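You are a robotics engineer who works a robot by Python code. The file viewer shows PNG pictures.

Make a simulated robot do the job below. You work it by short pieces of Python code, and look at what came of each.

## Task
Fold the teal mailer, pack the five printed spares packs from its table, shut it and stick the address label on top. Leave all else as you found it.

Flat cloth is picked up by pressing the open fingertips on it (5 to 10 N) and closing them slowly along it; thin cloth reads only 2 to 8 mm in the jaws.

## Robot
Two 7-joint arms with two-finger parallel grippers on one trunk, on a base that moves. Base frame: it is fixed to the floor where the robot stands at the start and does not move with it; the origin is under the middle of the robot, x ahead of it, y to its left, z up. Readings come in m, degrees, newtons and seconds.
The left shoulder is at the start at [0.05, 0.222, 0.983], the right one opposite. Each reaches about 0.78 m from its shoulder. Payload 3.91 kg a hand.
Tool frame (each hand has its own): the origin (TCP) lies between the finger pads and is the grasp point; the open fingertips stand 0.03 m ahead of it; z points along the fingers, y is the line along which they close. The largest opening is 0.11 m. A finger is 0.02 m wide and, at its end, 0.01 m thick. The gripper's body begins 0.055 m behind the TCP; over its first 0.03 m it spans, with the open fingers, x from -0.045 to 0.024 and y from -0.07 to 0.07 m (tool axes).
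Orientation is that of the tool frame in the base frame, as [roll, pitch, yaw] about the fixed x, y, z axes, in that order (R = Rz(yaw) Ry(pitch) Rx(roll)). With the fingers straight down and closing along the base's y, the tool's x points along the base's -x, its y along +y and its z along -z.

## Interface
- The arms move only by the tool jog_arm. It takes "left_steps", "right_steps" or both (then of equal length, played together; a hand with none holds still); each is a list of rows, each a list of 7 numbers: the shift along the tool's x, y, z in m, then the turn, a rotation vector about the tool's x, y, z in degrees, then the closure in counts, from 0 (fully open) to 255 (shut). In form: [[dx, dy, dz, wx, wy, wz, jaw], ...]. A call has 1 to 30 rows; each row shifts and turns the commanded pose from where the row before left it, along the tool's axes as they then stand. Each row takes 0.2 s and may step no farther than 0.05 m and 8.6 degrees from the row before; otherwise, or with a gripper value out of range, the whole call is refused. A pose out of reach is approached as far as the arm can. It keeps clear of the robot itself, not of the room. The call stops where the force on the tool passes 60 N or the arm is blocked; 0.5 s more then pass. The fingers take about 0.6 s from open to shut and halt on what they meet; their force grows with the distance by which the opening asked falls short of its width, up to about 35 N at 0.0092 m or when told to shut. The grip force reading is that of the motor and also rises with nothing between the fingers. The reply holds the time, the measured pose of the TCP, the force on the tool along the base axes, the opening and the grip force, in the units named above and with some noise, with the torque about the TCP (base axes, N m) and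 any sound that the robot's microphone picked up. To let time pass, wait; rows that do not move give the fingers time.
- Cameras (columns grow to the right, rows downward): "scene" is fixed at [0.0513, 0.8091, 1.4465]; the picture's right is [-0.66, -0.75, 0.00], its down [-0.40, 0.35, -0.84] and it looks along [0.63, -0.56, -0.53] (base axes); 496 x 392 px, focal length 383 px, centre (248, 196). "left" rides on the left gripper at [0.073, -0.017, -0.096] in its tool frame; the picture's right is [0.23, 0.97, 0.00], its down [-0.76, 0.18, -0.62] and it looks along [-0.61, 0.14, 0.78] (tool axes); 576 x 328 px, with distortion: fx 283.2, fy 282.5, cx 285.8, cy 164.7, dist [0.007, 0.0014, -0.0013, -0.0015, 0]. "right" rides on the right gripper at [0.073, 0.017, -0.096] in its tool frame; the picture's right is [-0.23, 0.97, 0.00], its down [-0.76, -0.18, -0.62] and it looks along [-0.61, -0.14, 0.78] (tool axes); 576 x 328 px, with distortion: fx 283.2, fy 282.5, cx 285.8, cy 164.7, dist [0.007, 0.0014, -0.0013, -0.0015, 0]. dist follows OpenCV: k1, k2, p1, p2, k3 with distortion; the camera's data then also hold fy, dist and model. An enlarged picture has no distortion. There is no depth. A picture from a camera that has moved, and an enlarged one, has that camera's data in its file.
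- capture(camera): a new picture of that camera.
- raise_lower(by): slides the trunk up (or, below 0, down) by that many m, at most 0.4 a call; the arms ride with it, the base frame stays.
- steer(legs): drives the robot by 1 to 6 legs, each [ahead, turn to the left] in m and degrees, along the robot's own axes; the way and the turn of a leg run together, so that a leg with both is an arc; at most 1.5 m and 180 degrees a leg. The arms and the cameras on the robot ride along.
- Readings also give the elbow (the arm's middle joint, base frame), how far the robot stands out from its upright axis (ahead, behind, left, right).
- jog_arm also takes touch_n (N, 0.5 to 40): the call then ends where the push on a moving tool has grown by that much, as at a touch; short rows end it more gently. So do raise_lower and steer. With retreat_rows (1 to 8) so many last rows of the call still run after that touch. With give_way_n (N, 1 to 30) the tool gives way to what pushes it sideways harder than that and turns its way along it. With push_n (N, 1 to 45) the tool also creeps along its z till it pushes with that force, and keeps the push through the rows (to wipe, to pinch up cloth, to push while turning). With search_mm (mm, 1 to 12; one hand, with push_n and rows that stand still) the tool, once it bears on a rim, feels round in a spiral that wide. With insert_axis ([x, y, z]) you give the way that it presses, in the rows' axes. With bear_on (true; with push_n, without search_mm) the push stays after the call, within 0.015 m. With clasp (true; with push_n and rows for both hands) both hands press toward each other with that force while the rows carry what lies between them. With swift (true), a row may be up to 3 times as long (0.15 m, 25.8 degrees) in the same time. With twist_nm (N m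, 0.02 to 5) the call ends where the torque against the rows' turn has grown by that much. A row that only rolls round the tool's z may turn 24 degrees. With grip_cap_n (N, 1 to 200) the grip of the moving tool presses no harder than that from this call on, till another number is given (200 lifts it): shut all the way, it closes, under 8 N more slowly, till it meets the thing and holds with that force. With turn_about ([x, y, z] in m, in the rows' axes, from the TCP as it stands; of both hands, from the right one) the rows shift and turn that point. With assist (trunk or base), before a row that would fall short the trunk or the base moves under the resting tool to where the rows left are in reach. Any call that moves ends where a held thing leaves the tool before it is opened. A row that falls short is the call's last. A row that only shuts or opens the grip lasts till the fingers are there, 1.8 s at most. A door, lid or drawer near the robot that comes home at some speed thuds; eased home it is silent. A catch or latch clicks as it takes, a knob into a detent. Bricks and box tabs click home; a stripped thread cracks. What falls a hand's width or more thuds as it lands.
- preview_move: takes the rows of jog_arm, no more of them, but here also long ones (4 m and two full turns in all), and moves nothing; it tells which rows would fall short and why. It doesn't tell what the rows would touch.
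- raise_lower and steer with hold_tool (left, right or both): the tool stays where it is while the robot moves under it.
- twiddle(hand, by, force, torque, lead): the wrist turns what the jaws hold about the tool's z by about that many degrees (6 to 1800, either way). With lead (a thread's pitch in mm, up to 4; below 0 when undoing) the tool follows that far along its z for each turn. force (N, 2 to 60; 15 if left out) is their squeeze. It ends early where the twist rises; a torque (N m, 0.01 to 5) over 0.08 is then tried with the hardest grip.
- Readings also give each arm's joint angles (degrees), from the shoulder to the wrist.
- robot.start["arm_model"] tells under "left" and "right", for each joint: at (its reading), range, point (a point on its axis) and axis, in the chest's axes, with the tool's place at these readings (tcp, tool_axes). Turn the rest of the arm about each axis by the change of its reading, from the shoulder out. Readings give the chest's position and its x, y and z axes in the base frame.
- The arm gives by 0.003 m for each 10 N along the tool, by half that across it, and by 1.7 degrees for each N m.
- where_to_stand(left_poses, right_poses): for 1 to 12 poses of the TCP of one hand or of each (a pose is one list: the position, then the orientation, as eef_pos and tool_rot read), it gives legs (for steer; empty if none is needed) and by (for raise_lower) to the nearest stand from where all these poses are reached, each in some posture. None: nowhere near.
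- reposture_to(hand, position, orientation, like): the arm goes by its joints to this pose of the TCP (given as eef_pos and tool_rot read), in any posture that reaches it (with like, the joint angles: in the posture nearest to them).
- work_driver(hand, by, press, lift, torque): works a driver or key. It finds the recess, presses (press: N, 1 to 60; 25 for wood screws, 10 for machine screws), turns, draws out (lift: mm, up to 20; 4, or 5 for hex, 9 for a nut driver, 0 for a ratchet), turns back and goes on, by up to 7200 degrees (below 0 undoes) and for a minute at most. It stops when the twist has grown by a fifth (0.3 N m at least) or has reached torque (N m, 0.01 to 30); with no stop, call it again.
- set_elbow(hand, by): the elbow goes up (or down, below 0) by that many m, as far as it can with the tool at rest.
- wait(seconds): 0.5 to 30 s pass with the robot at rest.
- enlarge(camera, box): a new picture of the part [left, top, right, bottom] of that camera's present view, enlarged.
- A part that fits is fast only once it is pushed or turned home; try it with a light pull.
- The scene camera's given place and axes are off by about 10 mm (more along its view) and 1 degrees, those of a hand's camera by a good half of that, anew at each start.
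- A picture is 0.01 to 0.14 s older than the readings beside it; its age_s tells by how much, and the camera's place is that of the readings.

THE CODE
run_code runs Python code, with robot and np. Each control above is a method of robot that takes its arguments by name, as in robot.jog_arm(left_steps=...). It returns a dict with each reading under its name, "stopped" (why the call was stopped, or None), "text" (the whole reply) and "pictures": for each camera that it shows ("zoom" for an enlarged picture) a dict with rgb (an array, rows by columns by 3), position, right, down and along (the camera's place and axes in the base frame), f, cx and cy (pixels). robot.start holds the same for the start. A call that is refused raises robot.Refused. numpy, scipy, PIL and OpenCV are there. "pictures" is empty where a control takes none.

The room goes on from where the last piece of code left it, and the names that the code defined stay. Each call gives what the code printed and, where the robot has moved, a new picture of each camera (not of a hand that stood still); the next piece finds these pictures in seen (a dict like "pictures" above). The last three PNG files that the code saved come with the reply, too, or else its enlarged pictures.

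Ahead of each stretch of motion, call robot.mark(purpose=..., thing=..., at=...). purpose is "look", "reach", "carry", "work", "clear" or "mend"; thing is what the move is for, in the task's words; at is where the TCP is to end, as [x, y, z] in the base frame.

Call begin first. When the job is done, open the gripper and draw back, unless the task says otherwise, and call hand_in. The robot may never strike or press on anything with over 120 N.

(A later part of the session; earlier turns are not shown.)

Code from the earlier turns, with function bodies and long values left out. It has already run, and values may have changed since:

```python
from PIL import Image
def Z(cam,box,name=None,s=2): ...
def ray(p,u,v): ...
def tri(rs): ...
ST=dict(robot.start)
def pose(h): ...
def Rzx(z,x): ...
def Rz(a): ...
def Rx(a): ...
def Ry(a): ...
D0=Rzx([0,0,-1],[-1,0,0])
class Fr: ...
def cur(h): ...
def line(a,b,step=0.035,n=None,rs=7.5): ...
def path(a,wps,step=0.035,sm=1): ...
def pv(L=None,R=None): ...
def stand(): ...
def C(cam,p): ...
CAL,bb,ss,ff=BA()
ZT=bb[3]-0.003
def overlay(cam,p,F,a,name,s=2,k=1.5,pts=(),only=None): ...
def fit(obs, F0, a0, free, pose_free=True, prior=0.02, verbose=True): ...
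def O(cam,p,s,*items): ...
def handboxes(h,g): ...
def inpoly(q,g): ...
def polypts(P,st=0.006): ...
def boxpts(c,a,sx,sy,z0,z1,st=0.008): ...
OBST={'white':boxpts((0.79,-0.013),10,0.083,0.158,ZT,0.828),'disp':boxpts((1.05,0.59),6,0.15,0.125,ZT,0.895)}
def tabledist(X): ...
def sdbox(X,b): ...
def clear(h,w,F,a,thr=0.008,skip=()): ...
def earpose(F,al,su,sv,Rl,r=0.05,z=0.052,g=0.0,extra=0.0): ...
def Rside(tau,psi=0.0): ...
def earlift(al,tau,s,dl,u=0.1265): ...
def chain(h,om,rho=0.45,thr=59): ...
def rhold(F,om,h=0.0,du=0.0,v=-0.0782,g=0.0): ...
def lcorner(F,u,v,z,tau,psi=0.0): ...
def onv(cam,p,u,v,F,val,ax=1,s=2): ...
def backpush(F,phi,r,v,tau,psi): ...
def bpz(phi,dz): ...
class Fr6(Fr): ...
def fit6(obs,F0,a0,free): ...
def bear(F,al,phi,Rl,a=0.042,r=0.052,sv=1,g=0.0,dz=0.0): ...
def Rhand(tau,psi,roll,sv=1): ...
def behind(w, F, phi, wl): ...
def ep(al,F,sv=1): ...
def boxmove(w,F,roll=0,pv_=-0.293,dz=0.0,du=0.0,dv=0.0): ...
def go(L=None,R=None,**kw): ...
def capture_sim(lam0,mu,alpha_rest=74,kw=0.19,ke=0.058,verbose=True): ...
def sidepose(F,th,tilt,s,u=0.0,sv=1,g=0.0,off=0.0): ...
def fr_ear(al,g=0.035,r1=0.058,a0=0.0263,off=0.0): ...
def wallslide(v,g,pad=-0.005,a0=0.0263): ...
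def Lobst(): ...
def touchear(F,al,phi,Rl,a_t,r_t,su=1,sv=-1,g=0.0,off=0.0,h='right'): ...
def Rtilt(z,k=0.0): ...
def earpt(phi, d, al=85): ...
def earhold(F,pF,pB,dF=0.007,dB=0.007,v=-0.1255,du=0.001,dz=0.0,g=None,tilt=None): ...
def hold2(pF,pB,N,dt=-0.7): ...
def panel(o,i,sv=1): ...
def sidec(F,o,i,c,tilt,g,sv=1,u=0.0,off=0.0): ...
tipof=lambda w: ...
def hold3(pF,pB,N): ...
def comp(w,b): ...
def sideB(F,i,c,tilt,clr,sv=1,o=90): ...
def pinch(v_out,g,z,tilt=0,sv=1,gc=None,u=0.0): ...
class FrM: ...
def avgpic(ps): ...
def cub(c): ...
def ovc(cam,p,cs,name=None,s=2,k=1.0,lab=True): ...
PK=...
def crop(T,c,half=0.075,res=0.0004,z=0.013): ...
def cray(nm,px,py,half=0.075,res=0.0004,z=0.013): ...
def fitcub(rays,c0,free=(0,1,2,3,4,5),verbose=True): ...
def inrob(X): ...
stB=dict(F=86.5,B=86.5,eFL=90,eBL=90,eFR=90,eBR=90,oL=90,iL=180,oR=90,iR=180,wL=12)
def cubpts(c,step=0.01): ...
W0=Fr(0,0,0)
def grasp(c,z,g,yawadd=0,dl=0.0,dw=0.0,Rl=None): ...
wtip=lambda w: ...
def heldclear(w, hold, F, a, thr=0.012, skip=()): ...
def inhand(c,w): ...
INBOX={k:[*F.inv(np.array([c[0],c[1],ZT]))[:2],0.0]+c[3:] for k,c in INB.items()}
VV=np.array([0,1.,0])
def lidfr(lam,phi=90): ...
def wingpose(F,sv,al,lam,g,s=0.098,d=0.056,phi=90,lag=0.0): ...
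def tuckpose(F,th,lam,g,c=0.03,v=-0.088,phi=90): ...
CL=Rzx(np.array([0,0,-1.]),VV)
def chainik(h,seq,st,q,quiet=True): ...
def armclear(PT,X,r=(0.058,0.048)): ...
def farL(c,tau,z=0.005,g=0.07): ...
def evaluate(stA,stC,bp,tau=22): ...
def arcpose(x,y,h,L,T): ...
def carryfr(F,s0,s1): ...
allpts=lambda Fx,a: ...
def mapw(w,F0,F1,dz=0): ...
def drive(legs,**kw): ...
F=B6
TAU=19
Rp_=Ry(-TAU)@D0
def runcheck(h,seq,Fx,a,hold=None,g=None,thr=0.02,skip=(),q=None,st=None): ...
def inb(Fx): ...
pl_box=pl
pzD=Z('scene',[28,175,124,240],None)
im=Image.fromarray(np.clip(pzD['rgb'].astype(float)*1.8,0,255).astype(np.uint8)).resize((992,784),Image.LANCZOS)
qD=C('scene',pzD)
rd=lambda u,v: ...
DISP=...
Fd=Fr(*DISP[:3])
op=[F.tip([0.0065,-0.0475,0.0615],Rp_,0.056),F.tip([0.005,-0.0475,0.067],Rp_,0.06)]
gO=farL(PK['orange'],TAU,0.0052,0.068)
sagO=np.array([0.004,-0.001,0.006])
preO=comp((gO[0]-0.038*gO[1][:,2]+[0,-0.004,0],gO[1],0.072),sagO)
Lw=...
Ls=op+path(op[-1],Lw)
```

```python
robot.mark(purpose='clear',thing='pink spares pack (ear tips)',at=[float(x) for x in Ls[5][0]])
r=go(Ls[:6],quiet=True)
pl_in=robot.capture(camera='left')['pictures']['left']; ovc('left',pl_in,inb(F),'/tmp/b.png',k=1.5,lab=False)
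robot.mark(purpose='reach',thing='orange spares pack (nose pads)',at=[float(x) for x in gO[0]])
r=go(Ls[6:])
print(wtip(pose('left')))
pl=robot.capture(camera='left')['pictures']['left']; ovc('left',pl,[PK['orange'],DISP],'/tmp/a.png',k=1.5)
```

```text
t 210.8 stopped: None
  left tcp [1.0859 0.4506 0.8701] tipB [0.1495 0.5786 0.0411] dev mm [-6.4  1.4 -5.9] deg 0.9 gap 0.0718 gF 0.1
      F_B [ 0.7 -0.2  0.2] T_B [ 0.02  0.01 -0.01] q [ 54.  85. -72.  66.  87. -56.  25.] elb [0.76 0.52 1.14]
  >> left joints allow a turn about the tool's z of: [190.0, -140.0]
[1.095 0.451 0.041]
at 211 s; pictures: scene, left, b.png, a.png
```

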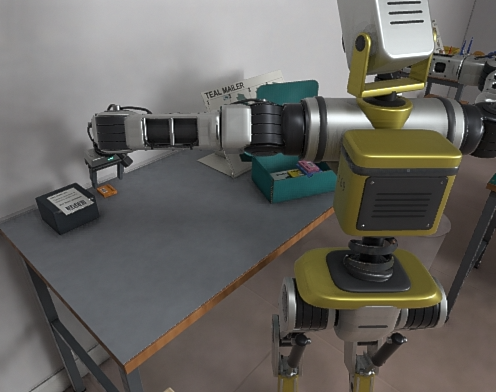

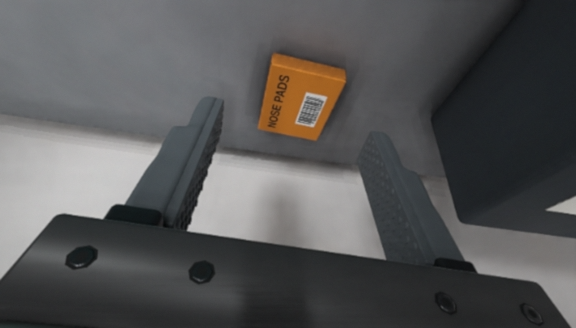

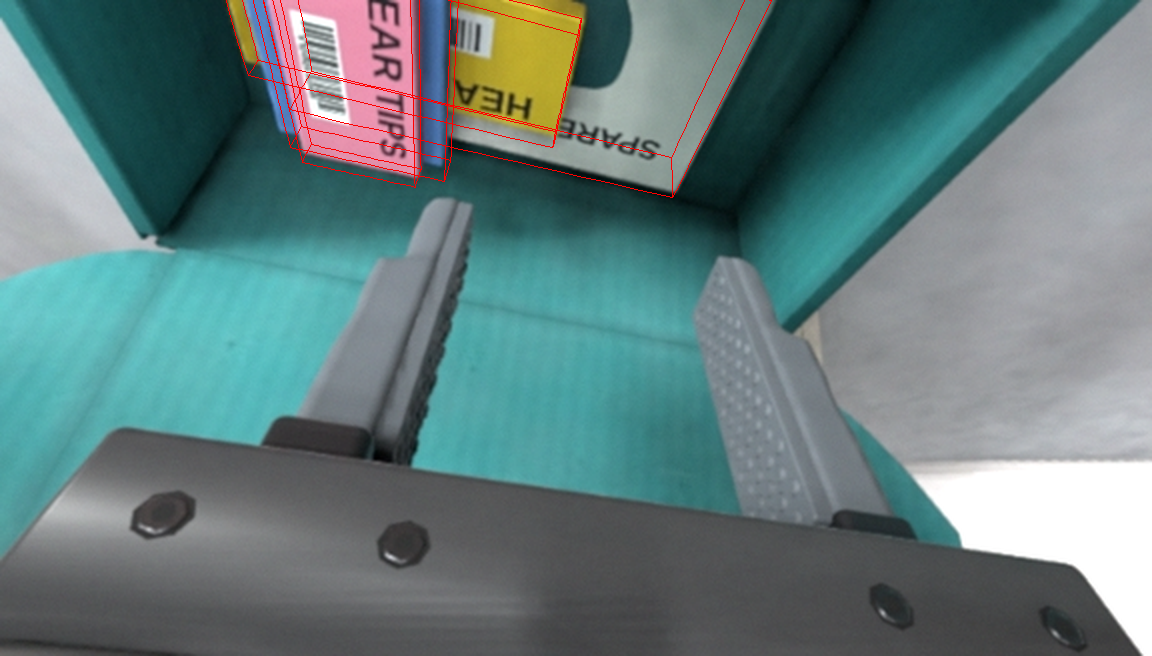

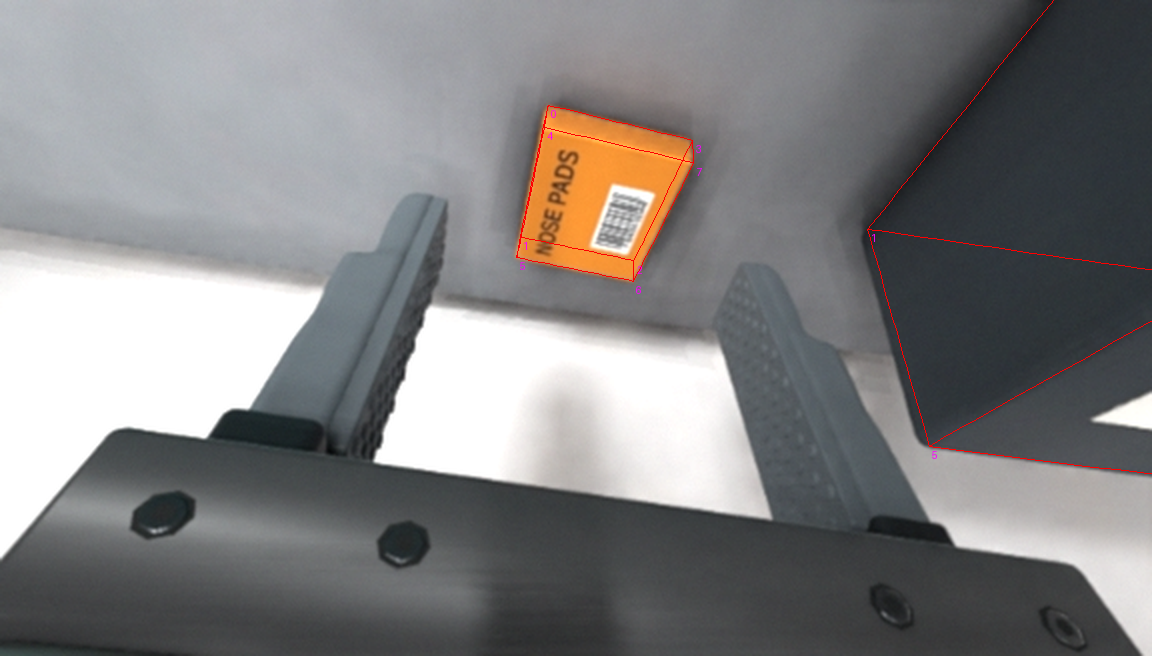

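```python
pl_disp=pl
print('label far right',Fd.inv(tri([C('left',pl),qD],[(1092/2,419/2),(471/2,186/2)])[0]) if False else '')
gOc=comp(gO,np.array([0.006,-0.0014,0.0056]))
r=go(line(cur('left'),gOc,n=2)+[(gOc[0],gOc[1],g) for g in (0.054,0.032,0.032)])
pg=pose('left'); print(wtip(pg))
```

```text
label far right 
t 213.5 stopped: None
  left tcp [1.0998 0.4559 0.8353] tipB [0.1607 0.5886 0.0063] dev mm [-6.9  2.8 -4.3] deg 1.0 gap 0.0409 gF 12.9
      F_B [0.7 0.1 0. ] T_B [0.01 0.04 0.03] q [ 53.  79. -76.  56.  90. -51.  20.] elb [0.78 0.5  1.12]
  >> left joints allow a turn about the tool's z of: [190.0, -150.0]
[1.109 0.456 0.006]
at 214 s; pictures: scene, left
```

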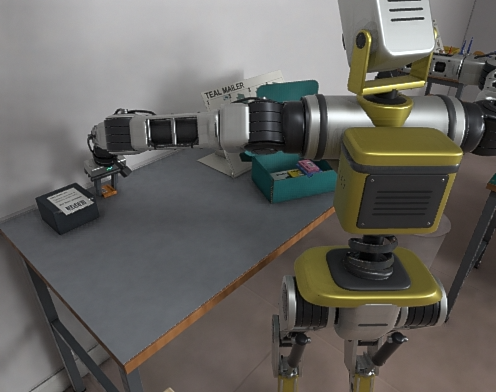

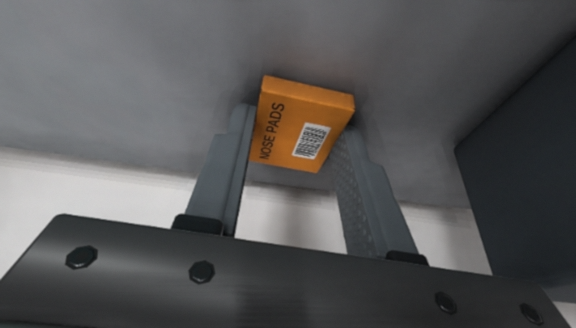

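```python
hold=inhand(PK['orange'],pg); del OBST['orange']; gh=0.032
for k,c in zip(INBOX,inb(F)): OBST['in_'+k]=cubpts(c,0.008)
Lw=[(gOc[0]-0.035*gOc[1][:,2]+[0,-0.008,0],gOc[1],gh,0.02),W0.tip([1.04,0.40,0.095],Rz(0)@Rp_,gh)+(0.045,),W0.tip([0.91,0.28,0.128],Rz(-6)@Rp_,gh)+(0.048,),F.tip([-0.004,0.17,0.13],Rz(6)@Rp_,gh)+(0.045,),F.tip([0.003,0.07,0.118],Rp_,gh)+(0.04,),F.tip([0.006,0.056,0.066],Rp_,gh)+(0.03,)]
Ls=path('left',Lw)
q=runcheck('left',Ls+[F.tip([0.006,0.056,0.04],Rp_,gh)],F,stB,hold,g=0.05,thr=0.015,skip=('in_white',))
robot.mark(purpose='carry',thing='orange spares pack (nose pads)',at=[float(x) for x in F.tip([0.003,0.054,0.037],Rp_)[0]])
```

```text
[0.782 0.009 0.04 ] e 0.000 arm 0.098 0.214 ['tip-/in_yellow 4.5']
rows 20 margins [103.  49.  68.  11.  76.  13.  79.] d 0.268 0.529
at 214 s; pictures: none, as the robot has not moved
```

```python
r=go(Ls)
pl=robot.capture(camera='left')['pictures']['left']; ovc('left',pl,inb(F),'/tmp/a.png',k=1.5,lab=False); overlay('left',pl,F,stB,'/tmp/b.png')
```

```text
t 217.8 stopped: None
  left tcp [0.7712 0.0109 0.8916] tipB [0.005  0.0544 0.0626] dev mm [-1.2 -1.3 -3.2] deg 0.8 gap 0.0409 gF 13.3
      F_B [0.  0.5 0.1] T_B [-0.02  0.02  0.  ] q [ 65.  37. -79. 115.  52. -96.  94.] elb [0.82 0.3  1.06]
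  >> left joints allow a turn about the tool's z of: [290.0, -100.0]
at 218 s; pictures: scene, left, a.png, b.png
```

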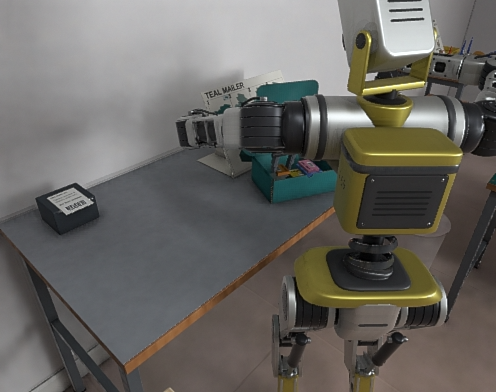

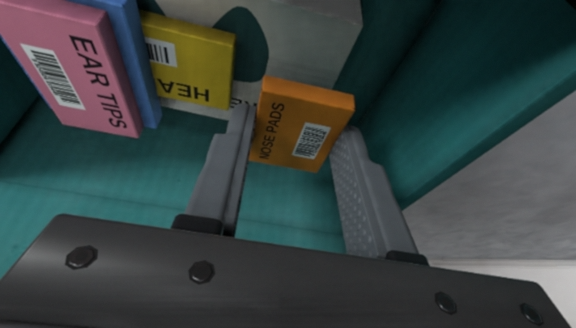

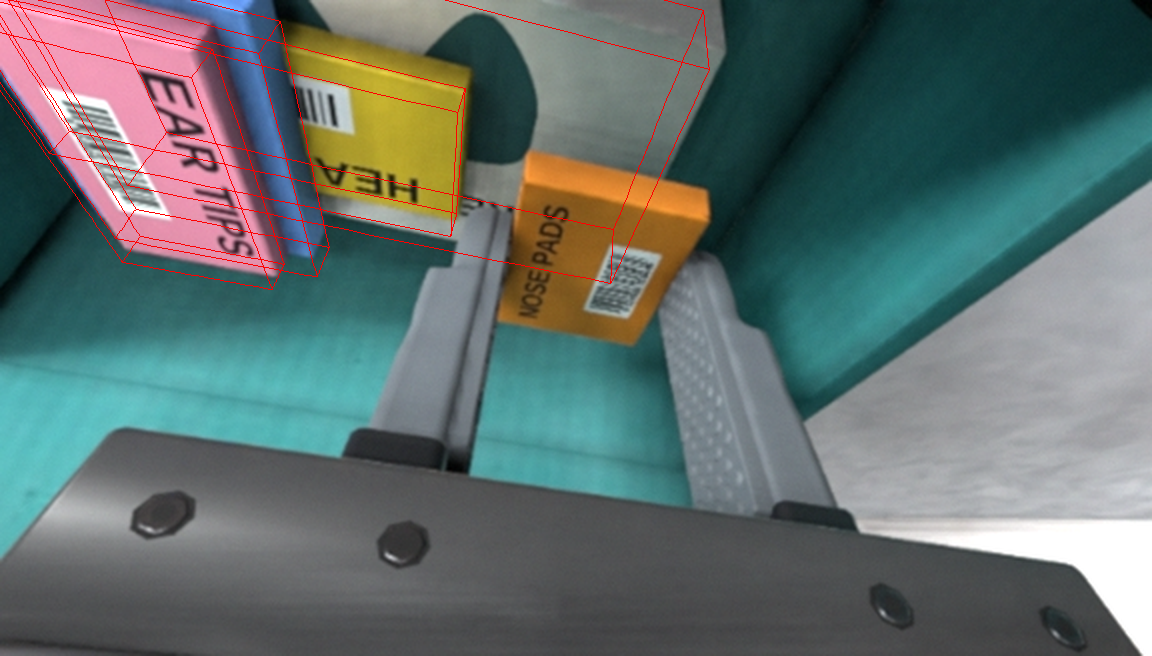

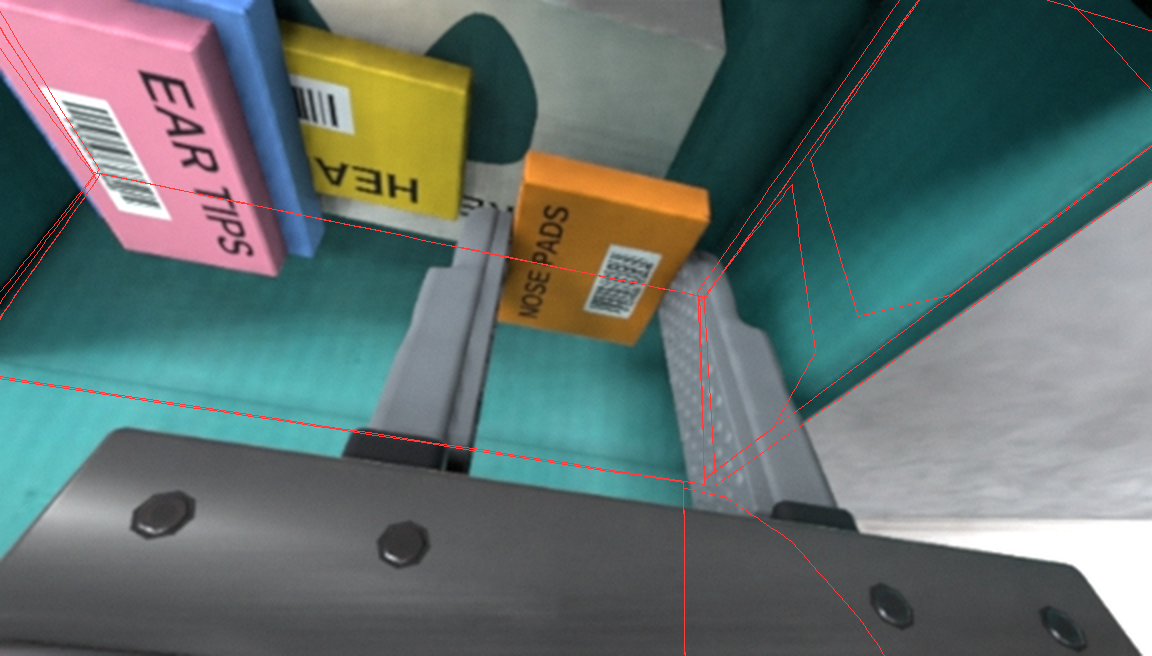

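```python
PBX=[pl_box,pl_in,pl]
r=go([F.tip([0.002,0.0575,z],Rp_,gh) for z in (0.054,0.044,0.04)])
```

```text
t 218.6 stopped: None
  left tcp [0.7654 0.0139 0.8669] tipB [-0.0015  0.0553  0.0379] dev mm [-3.8 -1.1 -1.9] deg 0.8 gap 0.0409 gF 14.0
      F_B [ 0.7 -0.3  0.4] T_B [-0.02 -0.03  0.01] q [ 62.  37. -81. 114.  48. -93.  95.] elb [0.82 0.3  1.05]
  >> left joints allow a turn about the tool's z of: [290.0, -120.0]
at 219 s; pictures: scene, left
```

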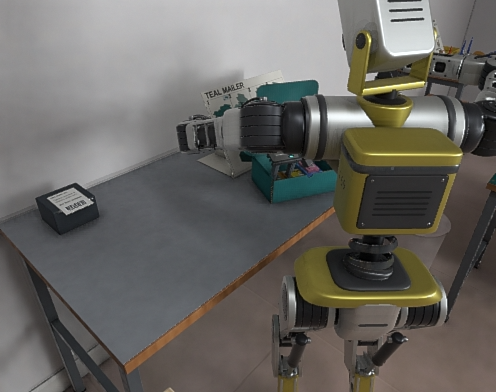

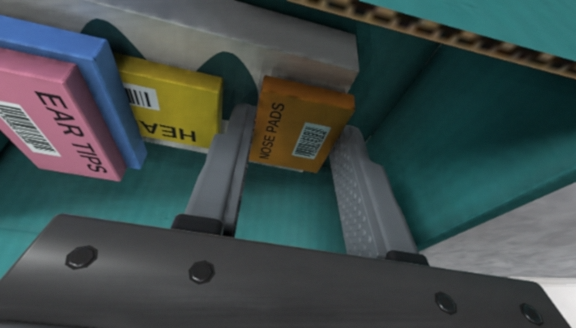

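```python
obs=O('left',pl_box,2,(343,348,(0.078,-0.1155,0.0865)),(956,456,(0.078,0.1155,0.0865)),(228,10,('oR',2,3)),(1140,381,('oL',2,3)),(913,290,(0.077,0.1155,0.003)),(412,180,(0.077,-0.1155,0.003)),(640,397,('B',1,2)))+O('left',pl_in,2,(157,238,(0.078,-0.1155,0.0865)),(737,213,(0.077,0.1155,0.003)),(600,326,('B',1,2)))
obs=[o for o in obs if not (isinstance(o[4][0],str) and o[4][0] in('oR','oL'))]
F_,a_=fit(obs,F,stB,['B'],prior=0.02); print(F.inv(F_.c),F_.a-F.a)
pz=Z('scene',[240,140,345,210],None); overlay('scene',pz,F_,a_,'/tmp/a.png',k=1.4,only=['base','F','oL','oR','B'])
overlay('left',pl_box,F_,a_,'/tmp/b.png')
```

```text
pose [  0.752   -0.0393 -20.4193] {'F': 86.5, 'B': 89.7, 'eFL': 90, 'eBL': 90, 'eFR': 90, 'eBR': 90, 'oL': 90, 'iL': 180, 'oR': 90, 'iR': 180, 'wL': 12} res mm [-1.7 -0.2 -0.7 -0.4  1.4  2.4  1.2  2.1  0.1 -1.3 -1.2  0.1 -0.4 -0.1]
[-0.0053  0.0006  0.    ] -0.41925431368710164
at 219 s; pictures: a.png, b.png
```

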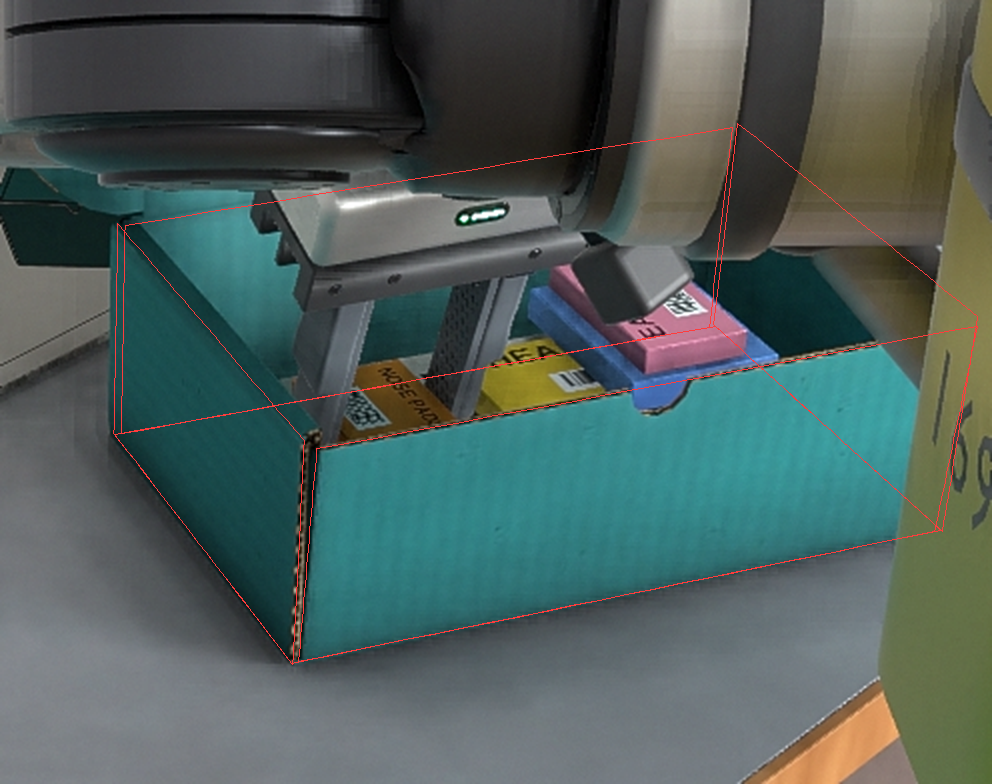

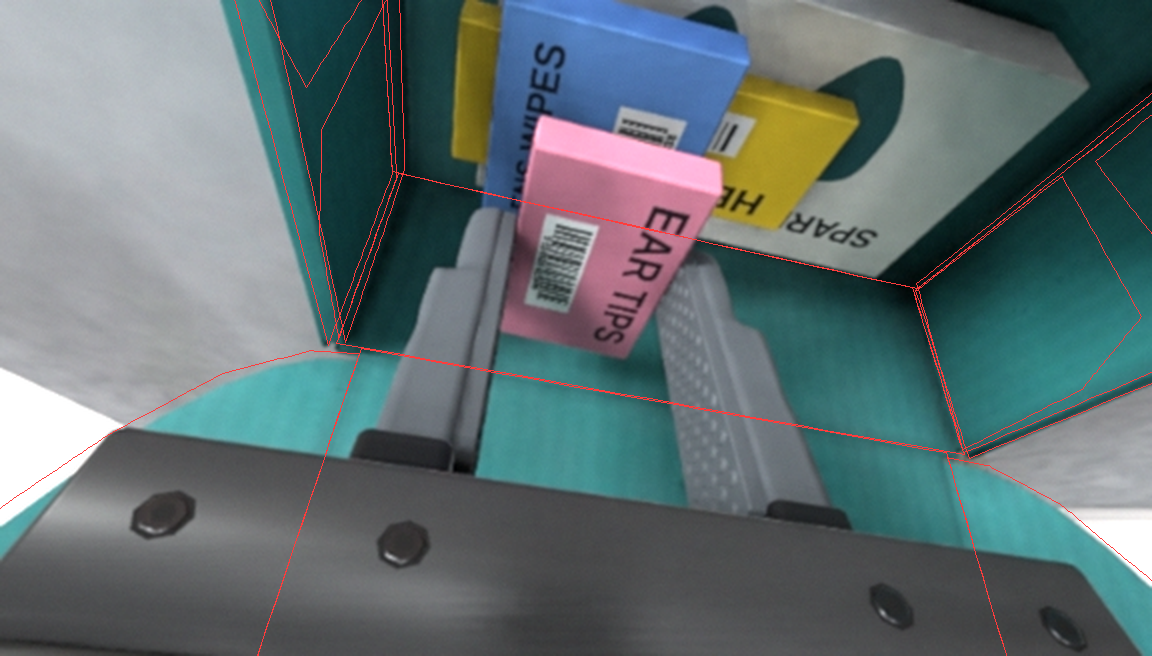

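```python
import inspect
print(ST['text'])
ps=robot.capture(camera='scene')['pictures']['scene']; pl=robot.capture(camera='left')['pictures']['left']; pr=robot.capture(camera='right')['pictures']['right']
print(F_.c,F_.a,F.c,F.a, stB)
overlay('scene',ps,F_,stB,'a.png',k=1.0); overlay('left',pl,F_,stB,'b.png',k=1.0); overlay('right',pr,F_,stB,'c.png',k=1.0)
```

```text
time: 218.6
left_eef_pos: [0.7654, 0.0139, 0.8669]
left_tool_rot: [-180.0, 18.3, 160.4]
left_ft_force: [0.6, -0.5, 0.4]
left_torque: [-0.03, -0.02, 0.01]
left_finger_gap: 0.0409
left_gripper_force: 14.0
left_joint angles: [61.7, 36.9, -81.1, 114.5, 48.0, -93.2, 95.1]
left_elbow: [0.8179, 0.3027, 1.0453]
right_eef_pos: [0.6306, -0.2741, 1.0069]
right_tool_rot: [-179.3, 0.1, -110.4]
right_ft_force: [-1.0, 1.0, 0.2]
right_torque: [-0.01, -0.01, 0.0]
right_finger_gap: 0.0309
right_gripper_force: 0.1
right_joint angles: [99.2, 36.9, -97.0, 87.6, 97.1, -88.3, -59.4]
right_elbow: [0.3432, -0.3051, 1.1967]
left joints allow a turn about the tool's z of: [290.0, -120.0]
trunk travel left (down, up): [-0.403, 0.079]
robot x, y, heading: [0.3614, 0.1827, -40.0]
stands out: [0.559, 0.293, 0.447, 0.451]
chest position: [0.3621, 0.1809, 1.1625]
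chest axes: [[0.767, -0.6416, 0.0], [0.6416, 0.767, 0.0], [0.0, 0.0, 1.0]]
[ 0.752  -0.0393  0.8005] -20.4192543136871 [ 0.7568 -0.0417  0.8005] -20.0 {'F': 86.5, 'B': 86.5, 'eFL': 90, 'eBL': 90, 'eFR': 90, 'eBR': 90, 'oL': 90, 'iL': 180, 'oR': 90, 'iR': 180, 'wL': 12}
at 219 s; pictures: a.png, b.png, c.png
```

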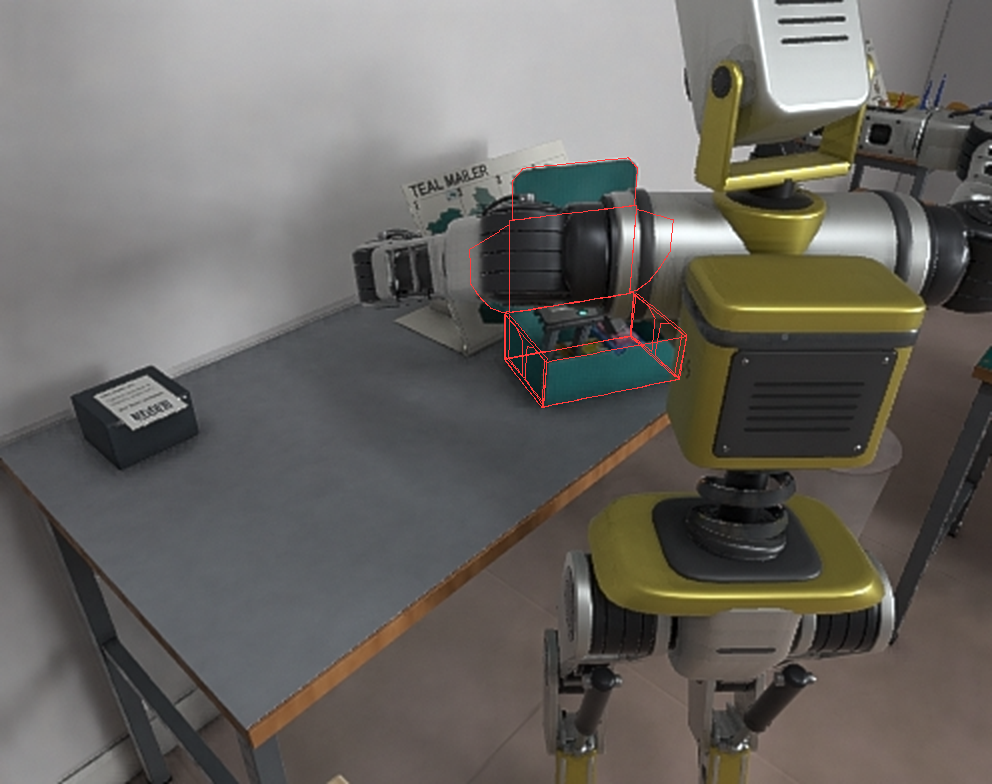

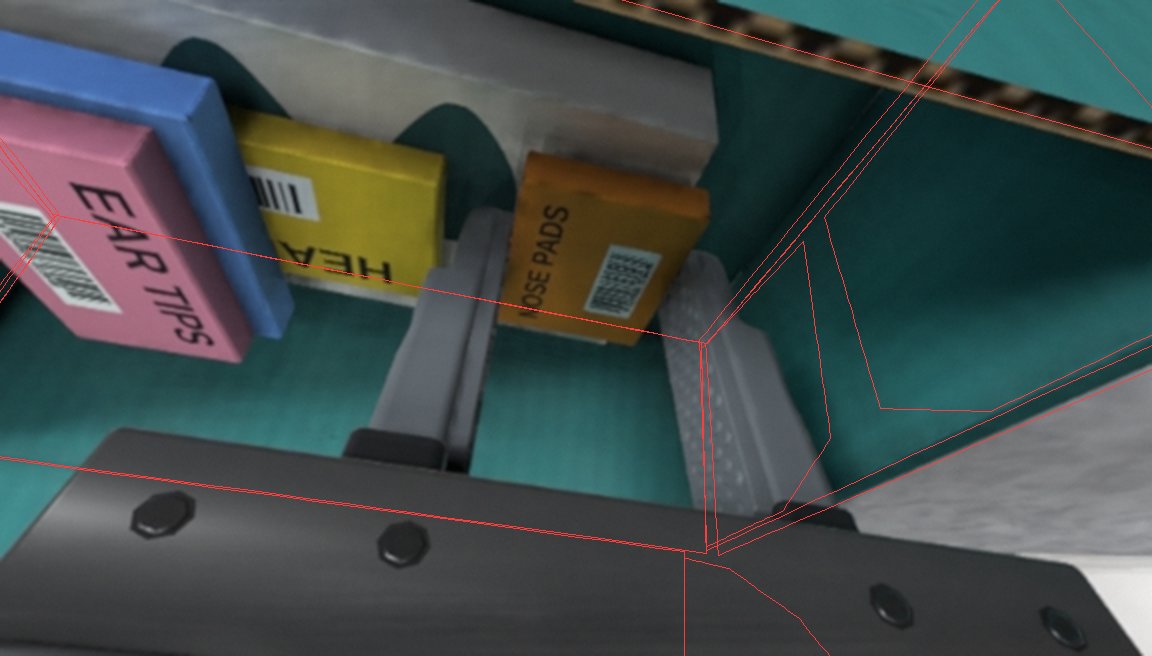

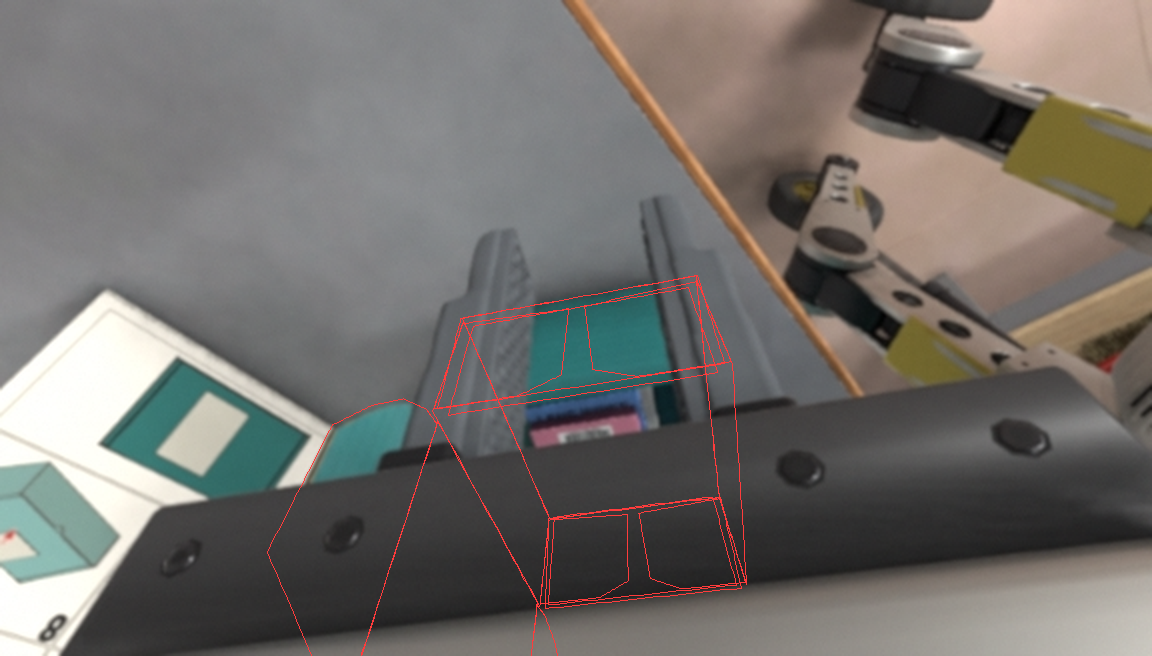

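```python
B6=F; F=BF=B7=F_
for k,c in zip(INBOX,inb(F)): OBST['in_'+k]=cubpts(c)
stB['B']=87.5
s0=stand(); s1=(*arcpose(s0[0],s0[1],s0[2],-0.045,15),s0[3]); print(s0,s1)
Fs0,Fs1=Fr(*s0[:3]),Fr(*s1[:3])
c=cur('left'); print(tipof(c),c[2])
w1=(c[0]+[0,0,-0.001],c[1],0.032); w2=(w1[0],w1[1],0.049)
w3=(w2[0]+F.R@np.array([-0.004,0,0.075]),w2[1],0.049)
wend=mapw(F.tip(np.array([-0.03,0.17,0.225]),CL,0.03),Fs1,Fs0); print('end before drive',tipof(wend))
seq=[w1,w2,w2]+path(w2,[w3+(0.025,),wend])
q=runcheck('left',seq,F,stB,thr=0.012)
for t in np.linspace(0,1,5):
    st=(*arcpose(s0[0],s0[1],s0[2],-0.045*t,15*t),s0[3]); Ft=Fr(*st[:3])
    wl=mapw(wend,Fs0,Ft); wr=mapw(cur('right'),Fs0,Ft)
    print(t,tipof(wl),clear('left',wl,F,stB,0.03),tipof(wr),clear('right',wr,F,stB,0.03))
```

```text
(0.3621, 0.1809, np.float64(-39.91267959501126), 1.1625) (np.float64(0.32421897716170184), np.float64(0.20495178907395525), np.float64(-24.912679595011262), 1.1625)
[0.007 0.057 0.04 ] 0.032
end before drive [0.022 0.04  0.225]
[0.778 0.012 0.039] e 0.000 arm 0.092 0.215 ['tip+/in_white 6.9', 'tip-/in_white 6.9']
[0.778 0.012 0.039] e 0.000 arm 0.092 0.215 ['tip+/in_white 11.6', 'tip-/in_white 7.0', 'tip-/in_yellow 6.0']
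[0.778 0.012 0.039] e 0.000 arm 0.092 0.215 ['tip+/in_white 11.6', 'tip-/in_white 7.0', 'tip-/in_yellow 6.0']
[ 0.785 -0.009  0.218] e 0.000 arm 0.087 0.237 ['rail/tuck 11.4', 'house/tuck 11.9']
[ 0.786 -0.01   0.225] e 0.000 arm 0.091 0.241 ['rail/tuck 7.1', 'house/tuck 10.3']
rows 22 margins [79. 56. 66. 24. 71. 11. 77.] d 0.33 0.418
0.0 [0.022 0.04  0.225] ['rail/tuck 7.1', 'house/tuck 10.3'] [-0.032 -0.262  0.176] []
0.25 [0.012 0.073 0.225] ['rail/tuck 17.5', 'house/tuck 19.2'] [-0.021 -0.231  0.176] []
0.5 [0.    0.106 0.225] [] [-0.013 -0.2    0.176] []
0.75 [-0.014  0.139  0.225] [] [-0.007 -0.168  0.176] []
1.0 [-0.03   0.17   0.225] [] [-0.003 -0.135  0.176] []
at 219 s; pictures: none, as the robot has not moved
```

```python
wend=F.tip(np.array([-0.002,0.06,0.205]),Rz(-15)@CL,0.03)
seq=[w1,w2,w2]+path(w2,[w3+(0.025,),wend])
runcheck('left',seq[5:],F,stB,thr=0.02)
robot.mark(purpose='carry',thing='orange spares pack',at=[float(x) for x in w1[0]])
r=go(L=seq[:3])
print(r.get('heard'))
robot.mark(purpose='clear',thing='orange spares pack',at=[float(x) for x in wend[0]])
r=go(L=seq[3:])
```

```text
rows 17 margins [83. 61. 70. 24. 72. 11. 77.] d 0.328 0.383
t 219.5 stopped: None
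  left tcp [0.7651 0.0142 0.8655] tipB [0.003  0.0548 0.0365] dev mm [-4.1 -0.8 -2.3] deg 0.8 gap 0.0488 gF 0.0
      F_B [-0.4  0.1  0.6] T_B [ 0.02 -0.02 -0.01] q [ 62.  37. -81. 114.  48. -93.  95.] elb [0.82 0.3  1.05]
  >> left joints allow a turn about the tool's z of: [290.0, -130.0]
None
t 224.0 stopped: None
  left tcp [0.7686 0.0167 1.0327] tipB [-0.0043  0.0582  0.2022] dev mm [-2.5 -0.9 -2.8] deg 0.7 gap 0.0316 gF 0.1
      F_B [-0.3 -0.1  0. ] T_B [-0.    0.01 -0.02] q [  88.   38.  -75.  106.   93. -103.  -17.] elb [0.84 0.29 1.16]
  >> left joints allow a turn about the tool's z of: [150.0, -190.0]
at 224 s; pictures: scene, left
```

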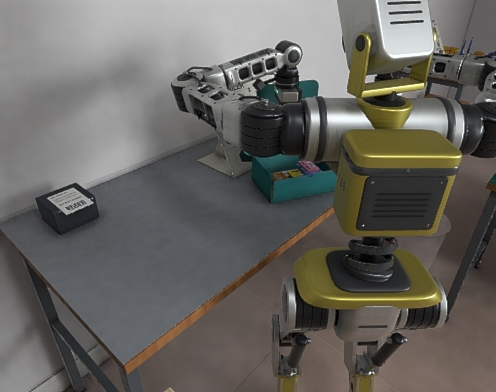

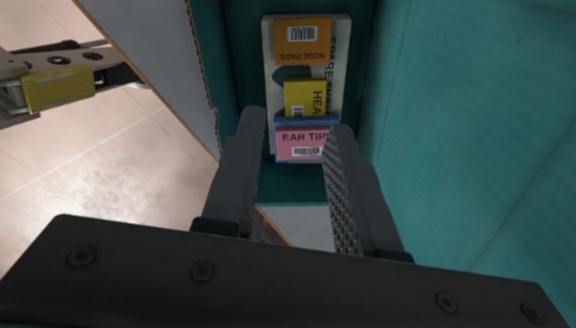

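```python
def wingseq(sv,al0=0):
    return [wingpose(F,sv,al0,0,0.03,0.16,0.058),wingpose(F,sv,al0,0,0.03,0.10,0.058),wingpose(F,sv,45,0,0,0.10,0.058),wingpose(F,sv,94,0,0,0.10,0.058),wingpose(F,sv,94,47,0,0.10,0.058,lag=4),wingpose(F,sv,94,47,0.012,0.15,0.058,lag=4)]
hold=lambda r:F.tip(np.array([0.02,0.128,0.087]),Rx(r)@CL,0.08)
for cz in (1.1625,1.20,1.235):
    st=(*s1[:3],cz); print('chest',cz)
    for h,sv in(('left',1),('right',-1)):
        w0=mapw(cur(h),Fs0,Fs1,cz-s0[3])
        q,e,mg,d,PT=chainik(h,[w0]+wingseq(sv),st,ST[h+'_joint angles']); print(' ',h,'wing',round(e,4),mg,d,'card',armclear(PT,OBST['card']))
        if h=='left': 
            q,e,mg,d,PT=chainik(h,[wingseq(sv)[-1],hold(-18)],st,q); print('    hold',round(e,4),mg,d,'card',armclear(PT,OBST['card']))
        else:
            q,e,mg,d,PT=chainik(h,[wingseq(sv)[-1],tuckpose(F,0,47,0.03,0.038,-0.14),tuckpose(F,0,47,0.0,0.038,-0.09),tuckpose(F,45,48,0.0,0.038,-0.09),tuckpose(F,90,50,0.0,0.038,-0.09),tuckpose(F,100,70,0.0,0.038,-0.09)],st,q); print('    tuck',round(e,4),mg,d,'card',armclear(PT,OBST['card']))
```

```text
chest 1.1625
  left wing 0.0 [74. 42. 48. 13. 72. 11. 61.] (np.float64(0.28), np.float64(0.524)) card 0.182
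    hold 0.0 [78. 48. 43. 13. 63. 13. 61.] (np.float64(0.28), np.float64(0.455)) card 0.168
  right wing 0.0 [66. 47. 32.  5. 63. 18. 72.] (np.float64(0.243), np.float64(0.543)) card 0.31
    tuck 0.0971 [54. 67.  0.  3.  9. 34.  0.] (np.float64(0.231), np.float64(0.49)) card 0.342
chest 1.2
  left wing 0.0 [79. 42. 48. 15. 72. 12. 63.] (np.float64(0.29), np.float64(0.518)) card 0.182
    hold 0.0 [81. 49. 39. 15. 63. 13. 63.] (np.float64(0.29), np.float64(0.462)) card 0.168
  right wing 0.0 [70. 48. 31.  8. 65. 22. 70.] (np.float64(0.254), np.float64(0.537)) card 0.31
    tuck 0.0483 [65. 65.  0.  6. 10. 32.  0.] (np.float64(0.246), np.float64(0.511)) card 0.342
chest 1.235
  left wing 0.0 [82. 42. 47. 18. 72. 12. 64.] (np.float64(0.303), np.float64(0.515)) card 0.182
    hold 0.0 [82. 49. 34. 18. 62. 16. 64.] (np.float64(0.303), np.float64(0.471)) card 0.168
  right wing 0.0 [71. 49. 31. 11. 66. 25. 69.] (np.float64(0.269), np.float64(0.534)) card 0.31
    tuck 0.0177 [74. 61.  1.  9. 11. 31.  0.] (np.float64(0.263), np.float64(0.533)) card 0.342
at 224 s; pictures: none, as the robot has not moved
```

```python
def tuckpose2(F,th,lam,g,c=0.038,v=-0.09,phi=90,flip=1,lean=0):
    # lean: fingers turned in the tuck's plane (deg), + = pointing toward the tuck's free edge
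    h,es,en=lidfr(lam,phi); t=np.radians(th); et=es*np.cos(t)+en*np.sin(t); l=np.radians(lean)
    z=VV*np.cos(l)+et*np.sin(l); x=flip*(et*np.cos(l)-VV*np.sin(l))
    return F.tip(h+0.1545*es+c*et+v*VV,Rzx(z,x),g)
for cz in (1.1625,1.20,1.235):
  st=(*s1[:3],cz)
  w0=mapw(cur('right'),Fs0,Fs1,cz-s0[3]); q0,*_=chainik('right',[w0]+wingseq(-1),st,ST['right_joint angles'])
  for flip in(1,-1):
    for lean in (0,-20,20):
        T=lambda th,lam,v=-0.09:tuckpose2(F,th,lam,0.0,0.038,v,flip=flip,lean=lean)
        q,e,mg,d,PT=chainik('right',[wingseq(-1)[-1],T(0,47,-0.14),T(0,47),T(45,48),T(90,50),T(90,50,-0.13)],st,q0); print(cz,flip,lean,round(e,4),mg,np.array(d),np.round(q))
```

```text
1.1625 1 0 0.0 [68. 63. 34.  5. 10. 27. 72.] [0.243 0.486] [ 26.  42. -23.  76. 137. -88. -50.]
1.1625 1 -20 0.0 [69. 61. 34.  5. 10. 39. 72.] [0.243 0.472] [ 13.  41. -19.  81. 150. -76. -59.]
1.1625 1 20 0.0 [67. 57. 34.  5. 11. 10. 72.] [0.243 0.528] [  39.   38.  -26.   71.  122. -102.  -43.]
1.1625 -1 0 0.0971 [54. 67.  0.  3.  9. 34.  0.] [0.231 0.486] [  91.   51. -137.   76. -155.  -80.   85.]
1.1625 -1 -20 0.0 [ 68.  65.  21.   3. 128.  40.  72.] [0.231 0.472] [ 42.  59. -73.  81.   9.  71. -86.]
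1.1625 -1 20 0.0673 [64. 58.  0.  3.  0.  6.  0.] [0.232 0.528] [ 101.   42. -146.   71. -164.  -84.   92.]
1.2 1 0 0.0 [72. 61. 32.  8. 11. 26. 70.] [0.254 0.503] [ 27.  41. -27.  70. 137. -89. -56.]
1.2 1 -20 0.0 [73. 59. 32.  8. 10. 35. 70.] [0.254 0.494] [ 14.  38. -22.  73. 150. -80. -64.]
1.2 1 20 0.0 [71. 56. 32.  8. 10.  7. 70.] [0.254 0.543] [  39.   39.  -32.   66.  123. -100.  -51.]
1.2 -1 0 0.0483 [65. 69.  0.  6. 10. 32.  0.] [0.246 0.503] [  84.   47. -136.   70. -154.  -82.   82.]
1.2 -1 -20 0.0 [ 72.  53.  22.   5. 119.  32.  70.] [0.245 0.494] [ 12.  32. -12.  73. -39.  83. -59.]
1.2 -1 20 0.0378 [73. 56.  0.  6.  0.  4.  0.] [0.246 0.543] [  95.   40. -145.   66. -164.  -84.   88.]
1.235 1 0 0.0 [75. 60. 30. 11. 11. 24. 69.] [0.269 0.521] [ 28.  39. -31.  63. 137. -91. -63.]
1.235 1 -20 0.0 [77. 56. 31. 11. 11. 31. 69.] [0.269 0.516] [ 16.  36. -25.  65. 149. -84. -69.]
1.235 1 20 0.0 [74. 55. 29. 11.  9.  4. 69.] [0.269 0.559] [ 40.  38. -39.  60. 125. -98. -58.]
1.235 -1 0 0.0177 [74. 66.  1.  9. 11. 30.  0.] [0.263 0.521] [  78.   44. -134.   62. -153.  -85.   79.]
1.235 -1 -20 0.0324 [63. 70.  0.  9.  9. 32.  0.] [0.262 0.516] [  57.   49. -110.   65. -151.  -83.   77.]
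1.235 -1 20 0.0262 [80. 53.  2. 10.  1.  1.  0.] [0.264 0.559] [  89.   37. -144.   60. -163.  -85.   85.]
at 224 s; pictures: none, as the robot has not moved
```

```python
for t in np.linspace(0,1,5):
    st=(*arcpose(s0[0],s0[1],s0[2],-0.045*t,15*t),s0[3]); Ft=Fr(*st[:3])
    wl=mapw(cur('left'),Fs0,Ft); wr=mapw(cur('right'),Fs0,Ft)
    print(t,tipof(wl),clear('left',wl,F,stB,0.03),tipof(wr),clear('right',wr,F,stB,0.03))
pl0=seen['left']
robot.mark(purpose='reach',thing='lid wings of the mailer',at=[float(x) for x in wl[0]])
r,_,_=drive([[-0.045,15]])
```

```text
0.0 [-0.002  0.06   0.205] ['rail/tuck 29.9'] [-0.032 -0.262  0.176] []
0.25 [-0.013  0.092  0.205] [] [-0.021 -0.231  0.176] []
0.5 [-0.026  0.124  0.205] [] [-0.013 -0.2    0.176] []
0.75 [-0.041  0.154  0.205] [] [-0.007 -0.168  0.176] []
1.0 [-0.058  0.184  0.205] [] [-0.003 -0.135  0.176] []
t 225.6 stopped: None
  left tcp [0.7608 0.152  1.0337] tipB [-0.0589  0.1822  0.2032] dev mm [-1.4 -3.  -1.8] deg 0.8 gap 0.03 gF 0.1
      F_B [ 0.2 -0.9  0.3] T_B [ 0.01 -0.02  0.02] q [  88.   38.  -75.  106.   93. -103.  -16.] elb [0.76 0.43 1.15]
  right tcp [ 0.701  -0.1646  1.006 ] tipB [-0.0038 -0.1352  0.1755] dev mm [-2.  -1.5 -0.8] deg 0.2 gap 0.0309 gF 0.1
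      F_B [-0.4  0.2 -0.2] T_B [0.01 0.   0.  ] q [ 99.  37. -97.  88.  97. -89. -59.] elb [ 0.43 -0.27  1.2 ]
(0.3614, 0.1827, -40.0) -> (0.3235, 0.2069, -24.8) [0.3241, 0.2049, 1.1588]
at 226 s; pictures: scene, right, left
```

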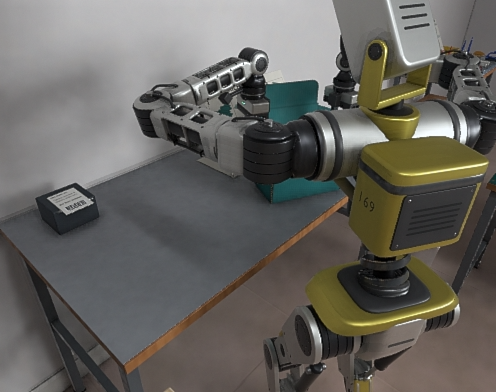

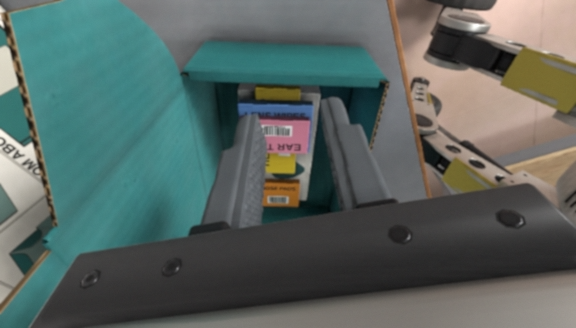

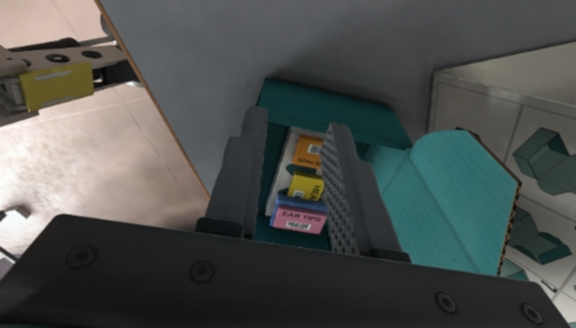

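```python
ps,pl,pr=seen['scene'],seen['left'],seen['right']
only=('lid','wL','wR','tuck','oL','oR','F','B')
overlay('left',pl,F,stB,'a.png',k=1.3,only=only); overlay('right',pr,F,stB,'b.png',k=1.3,only=only)
pz=Z('scene',[225,70,365,215]); overlay('scene',pz,F,stB,'c.png',k=1.5,only=only)
print(pz['rgb'].shape, CAL)
```

```text
(392, 496, 3) {'scene': array([ 0.0128,  0.0022, -0.0119, -0.001 ,  0.0006, -0.0123]), 'left': array([-0.0021, -0.0049,  0.0002, -0.0055, -0.0102, -0.0032]), 'right': array([-0.003 ,  0.0034, -0.0033,  0.0005,  0.0085, -0.001 ])}
at 226 s; pictures: a.png, b.png, c.png
```

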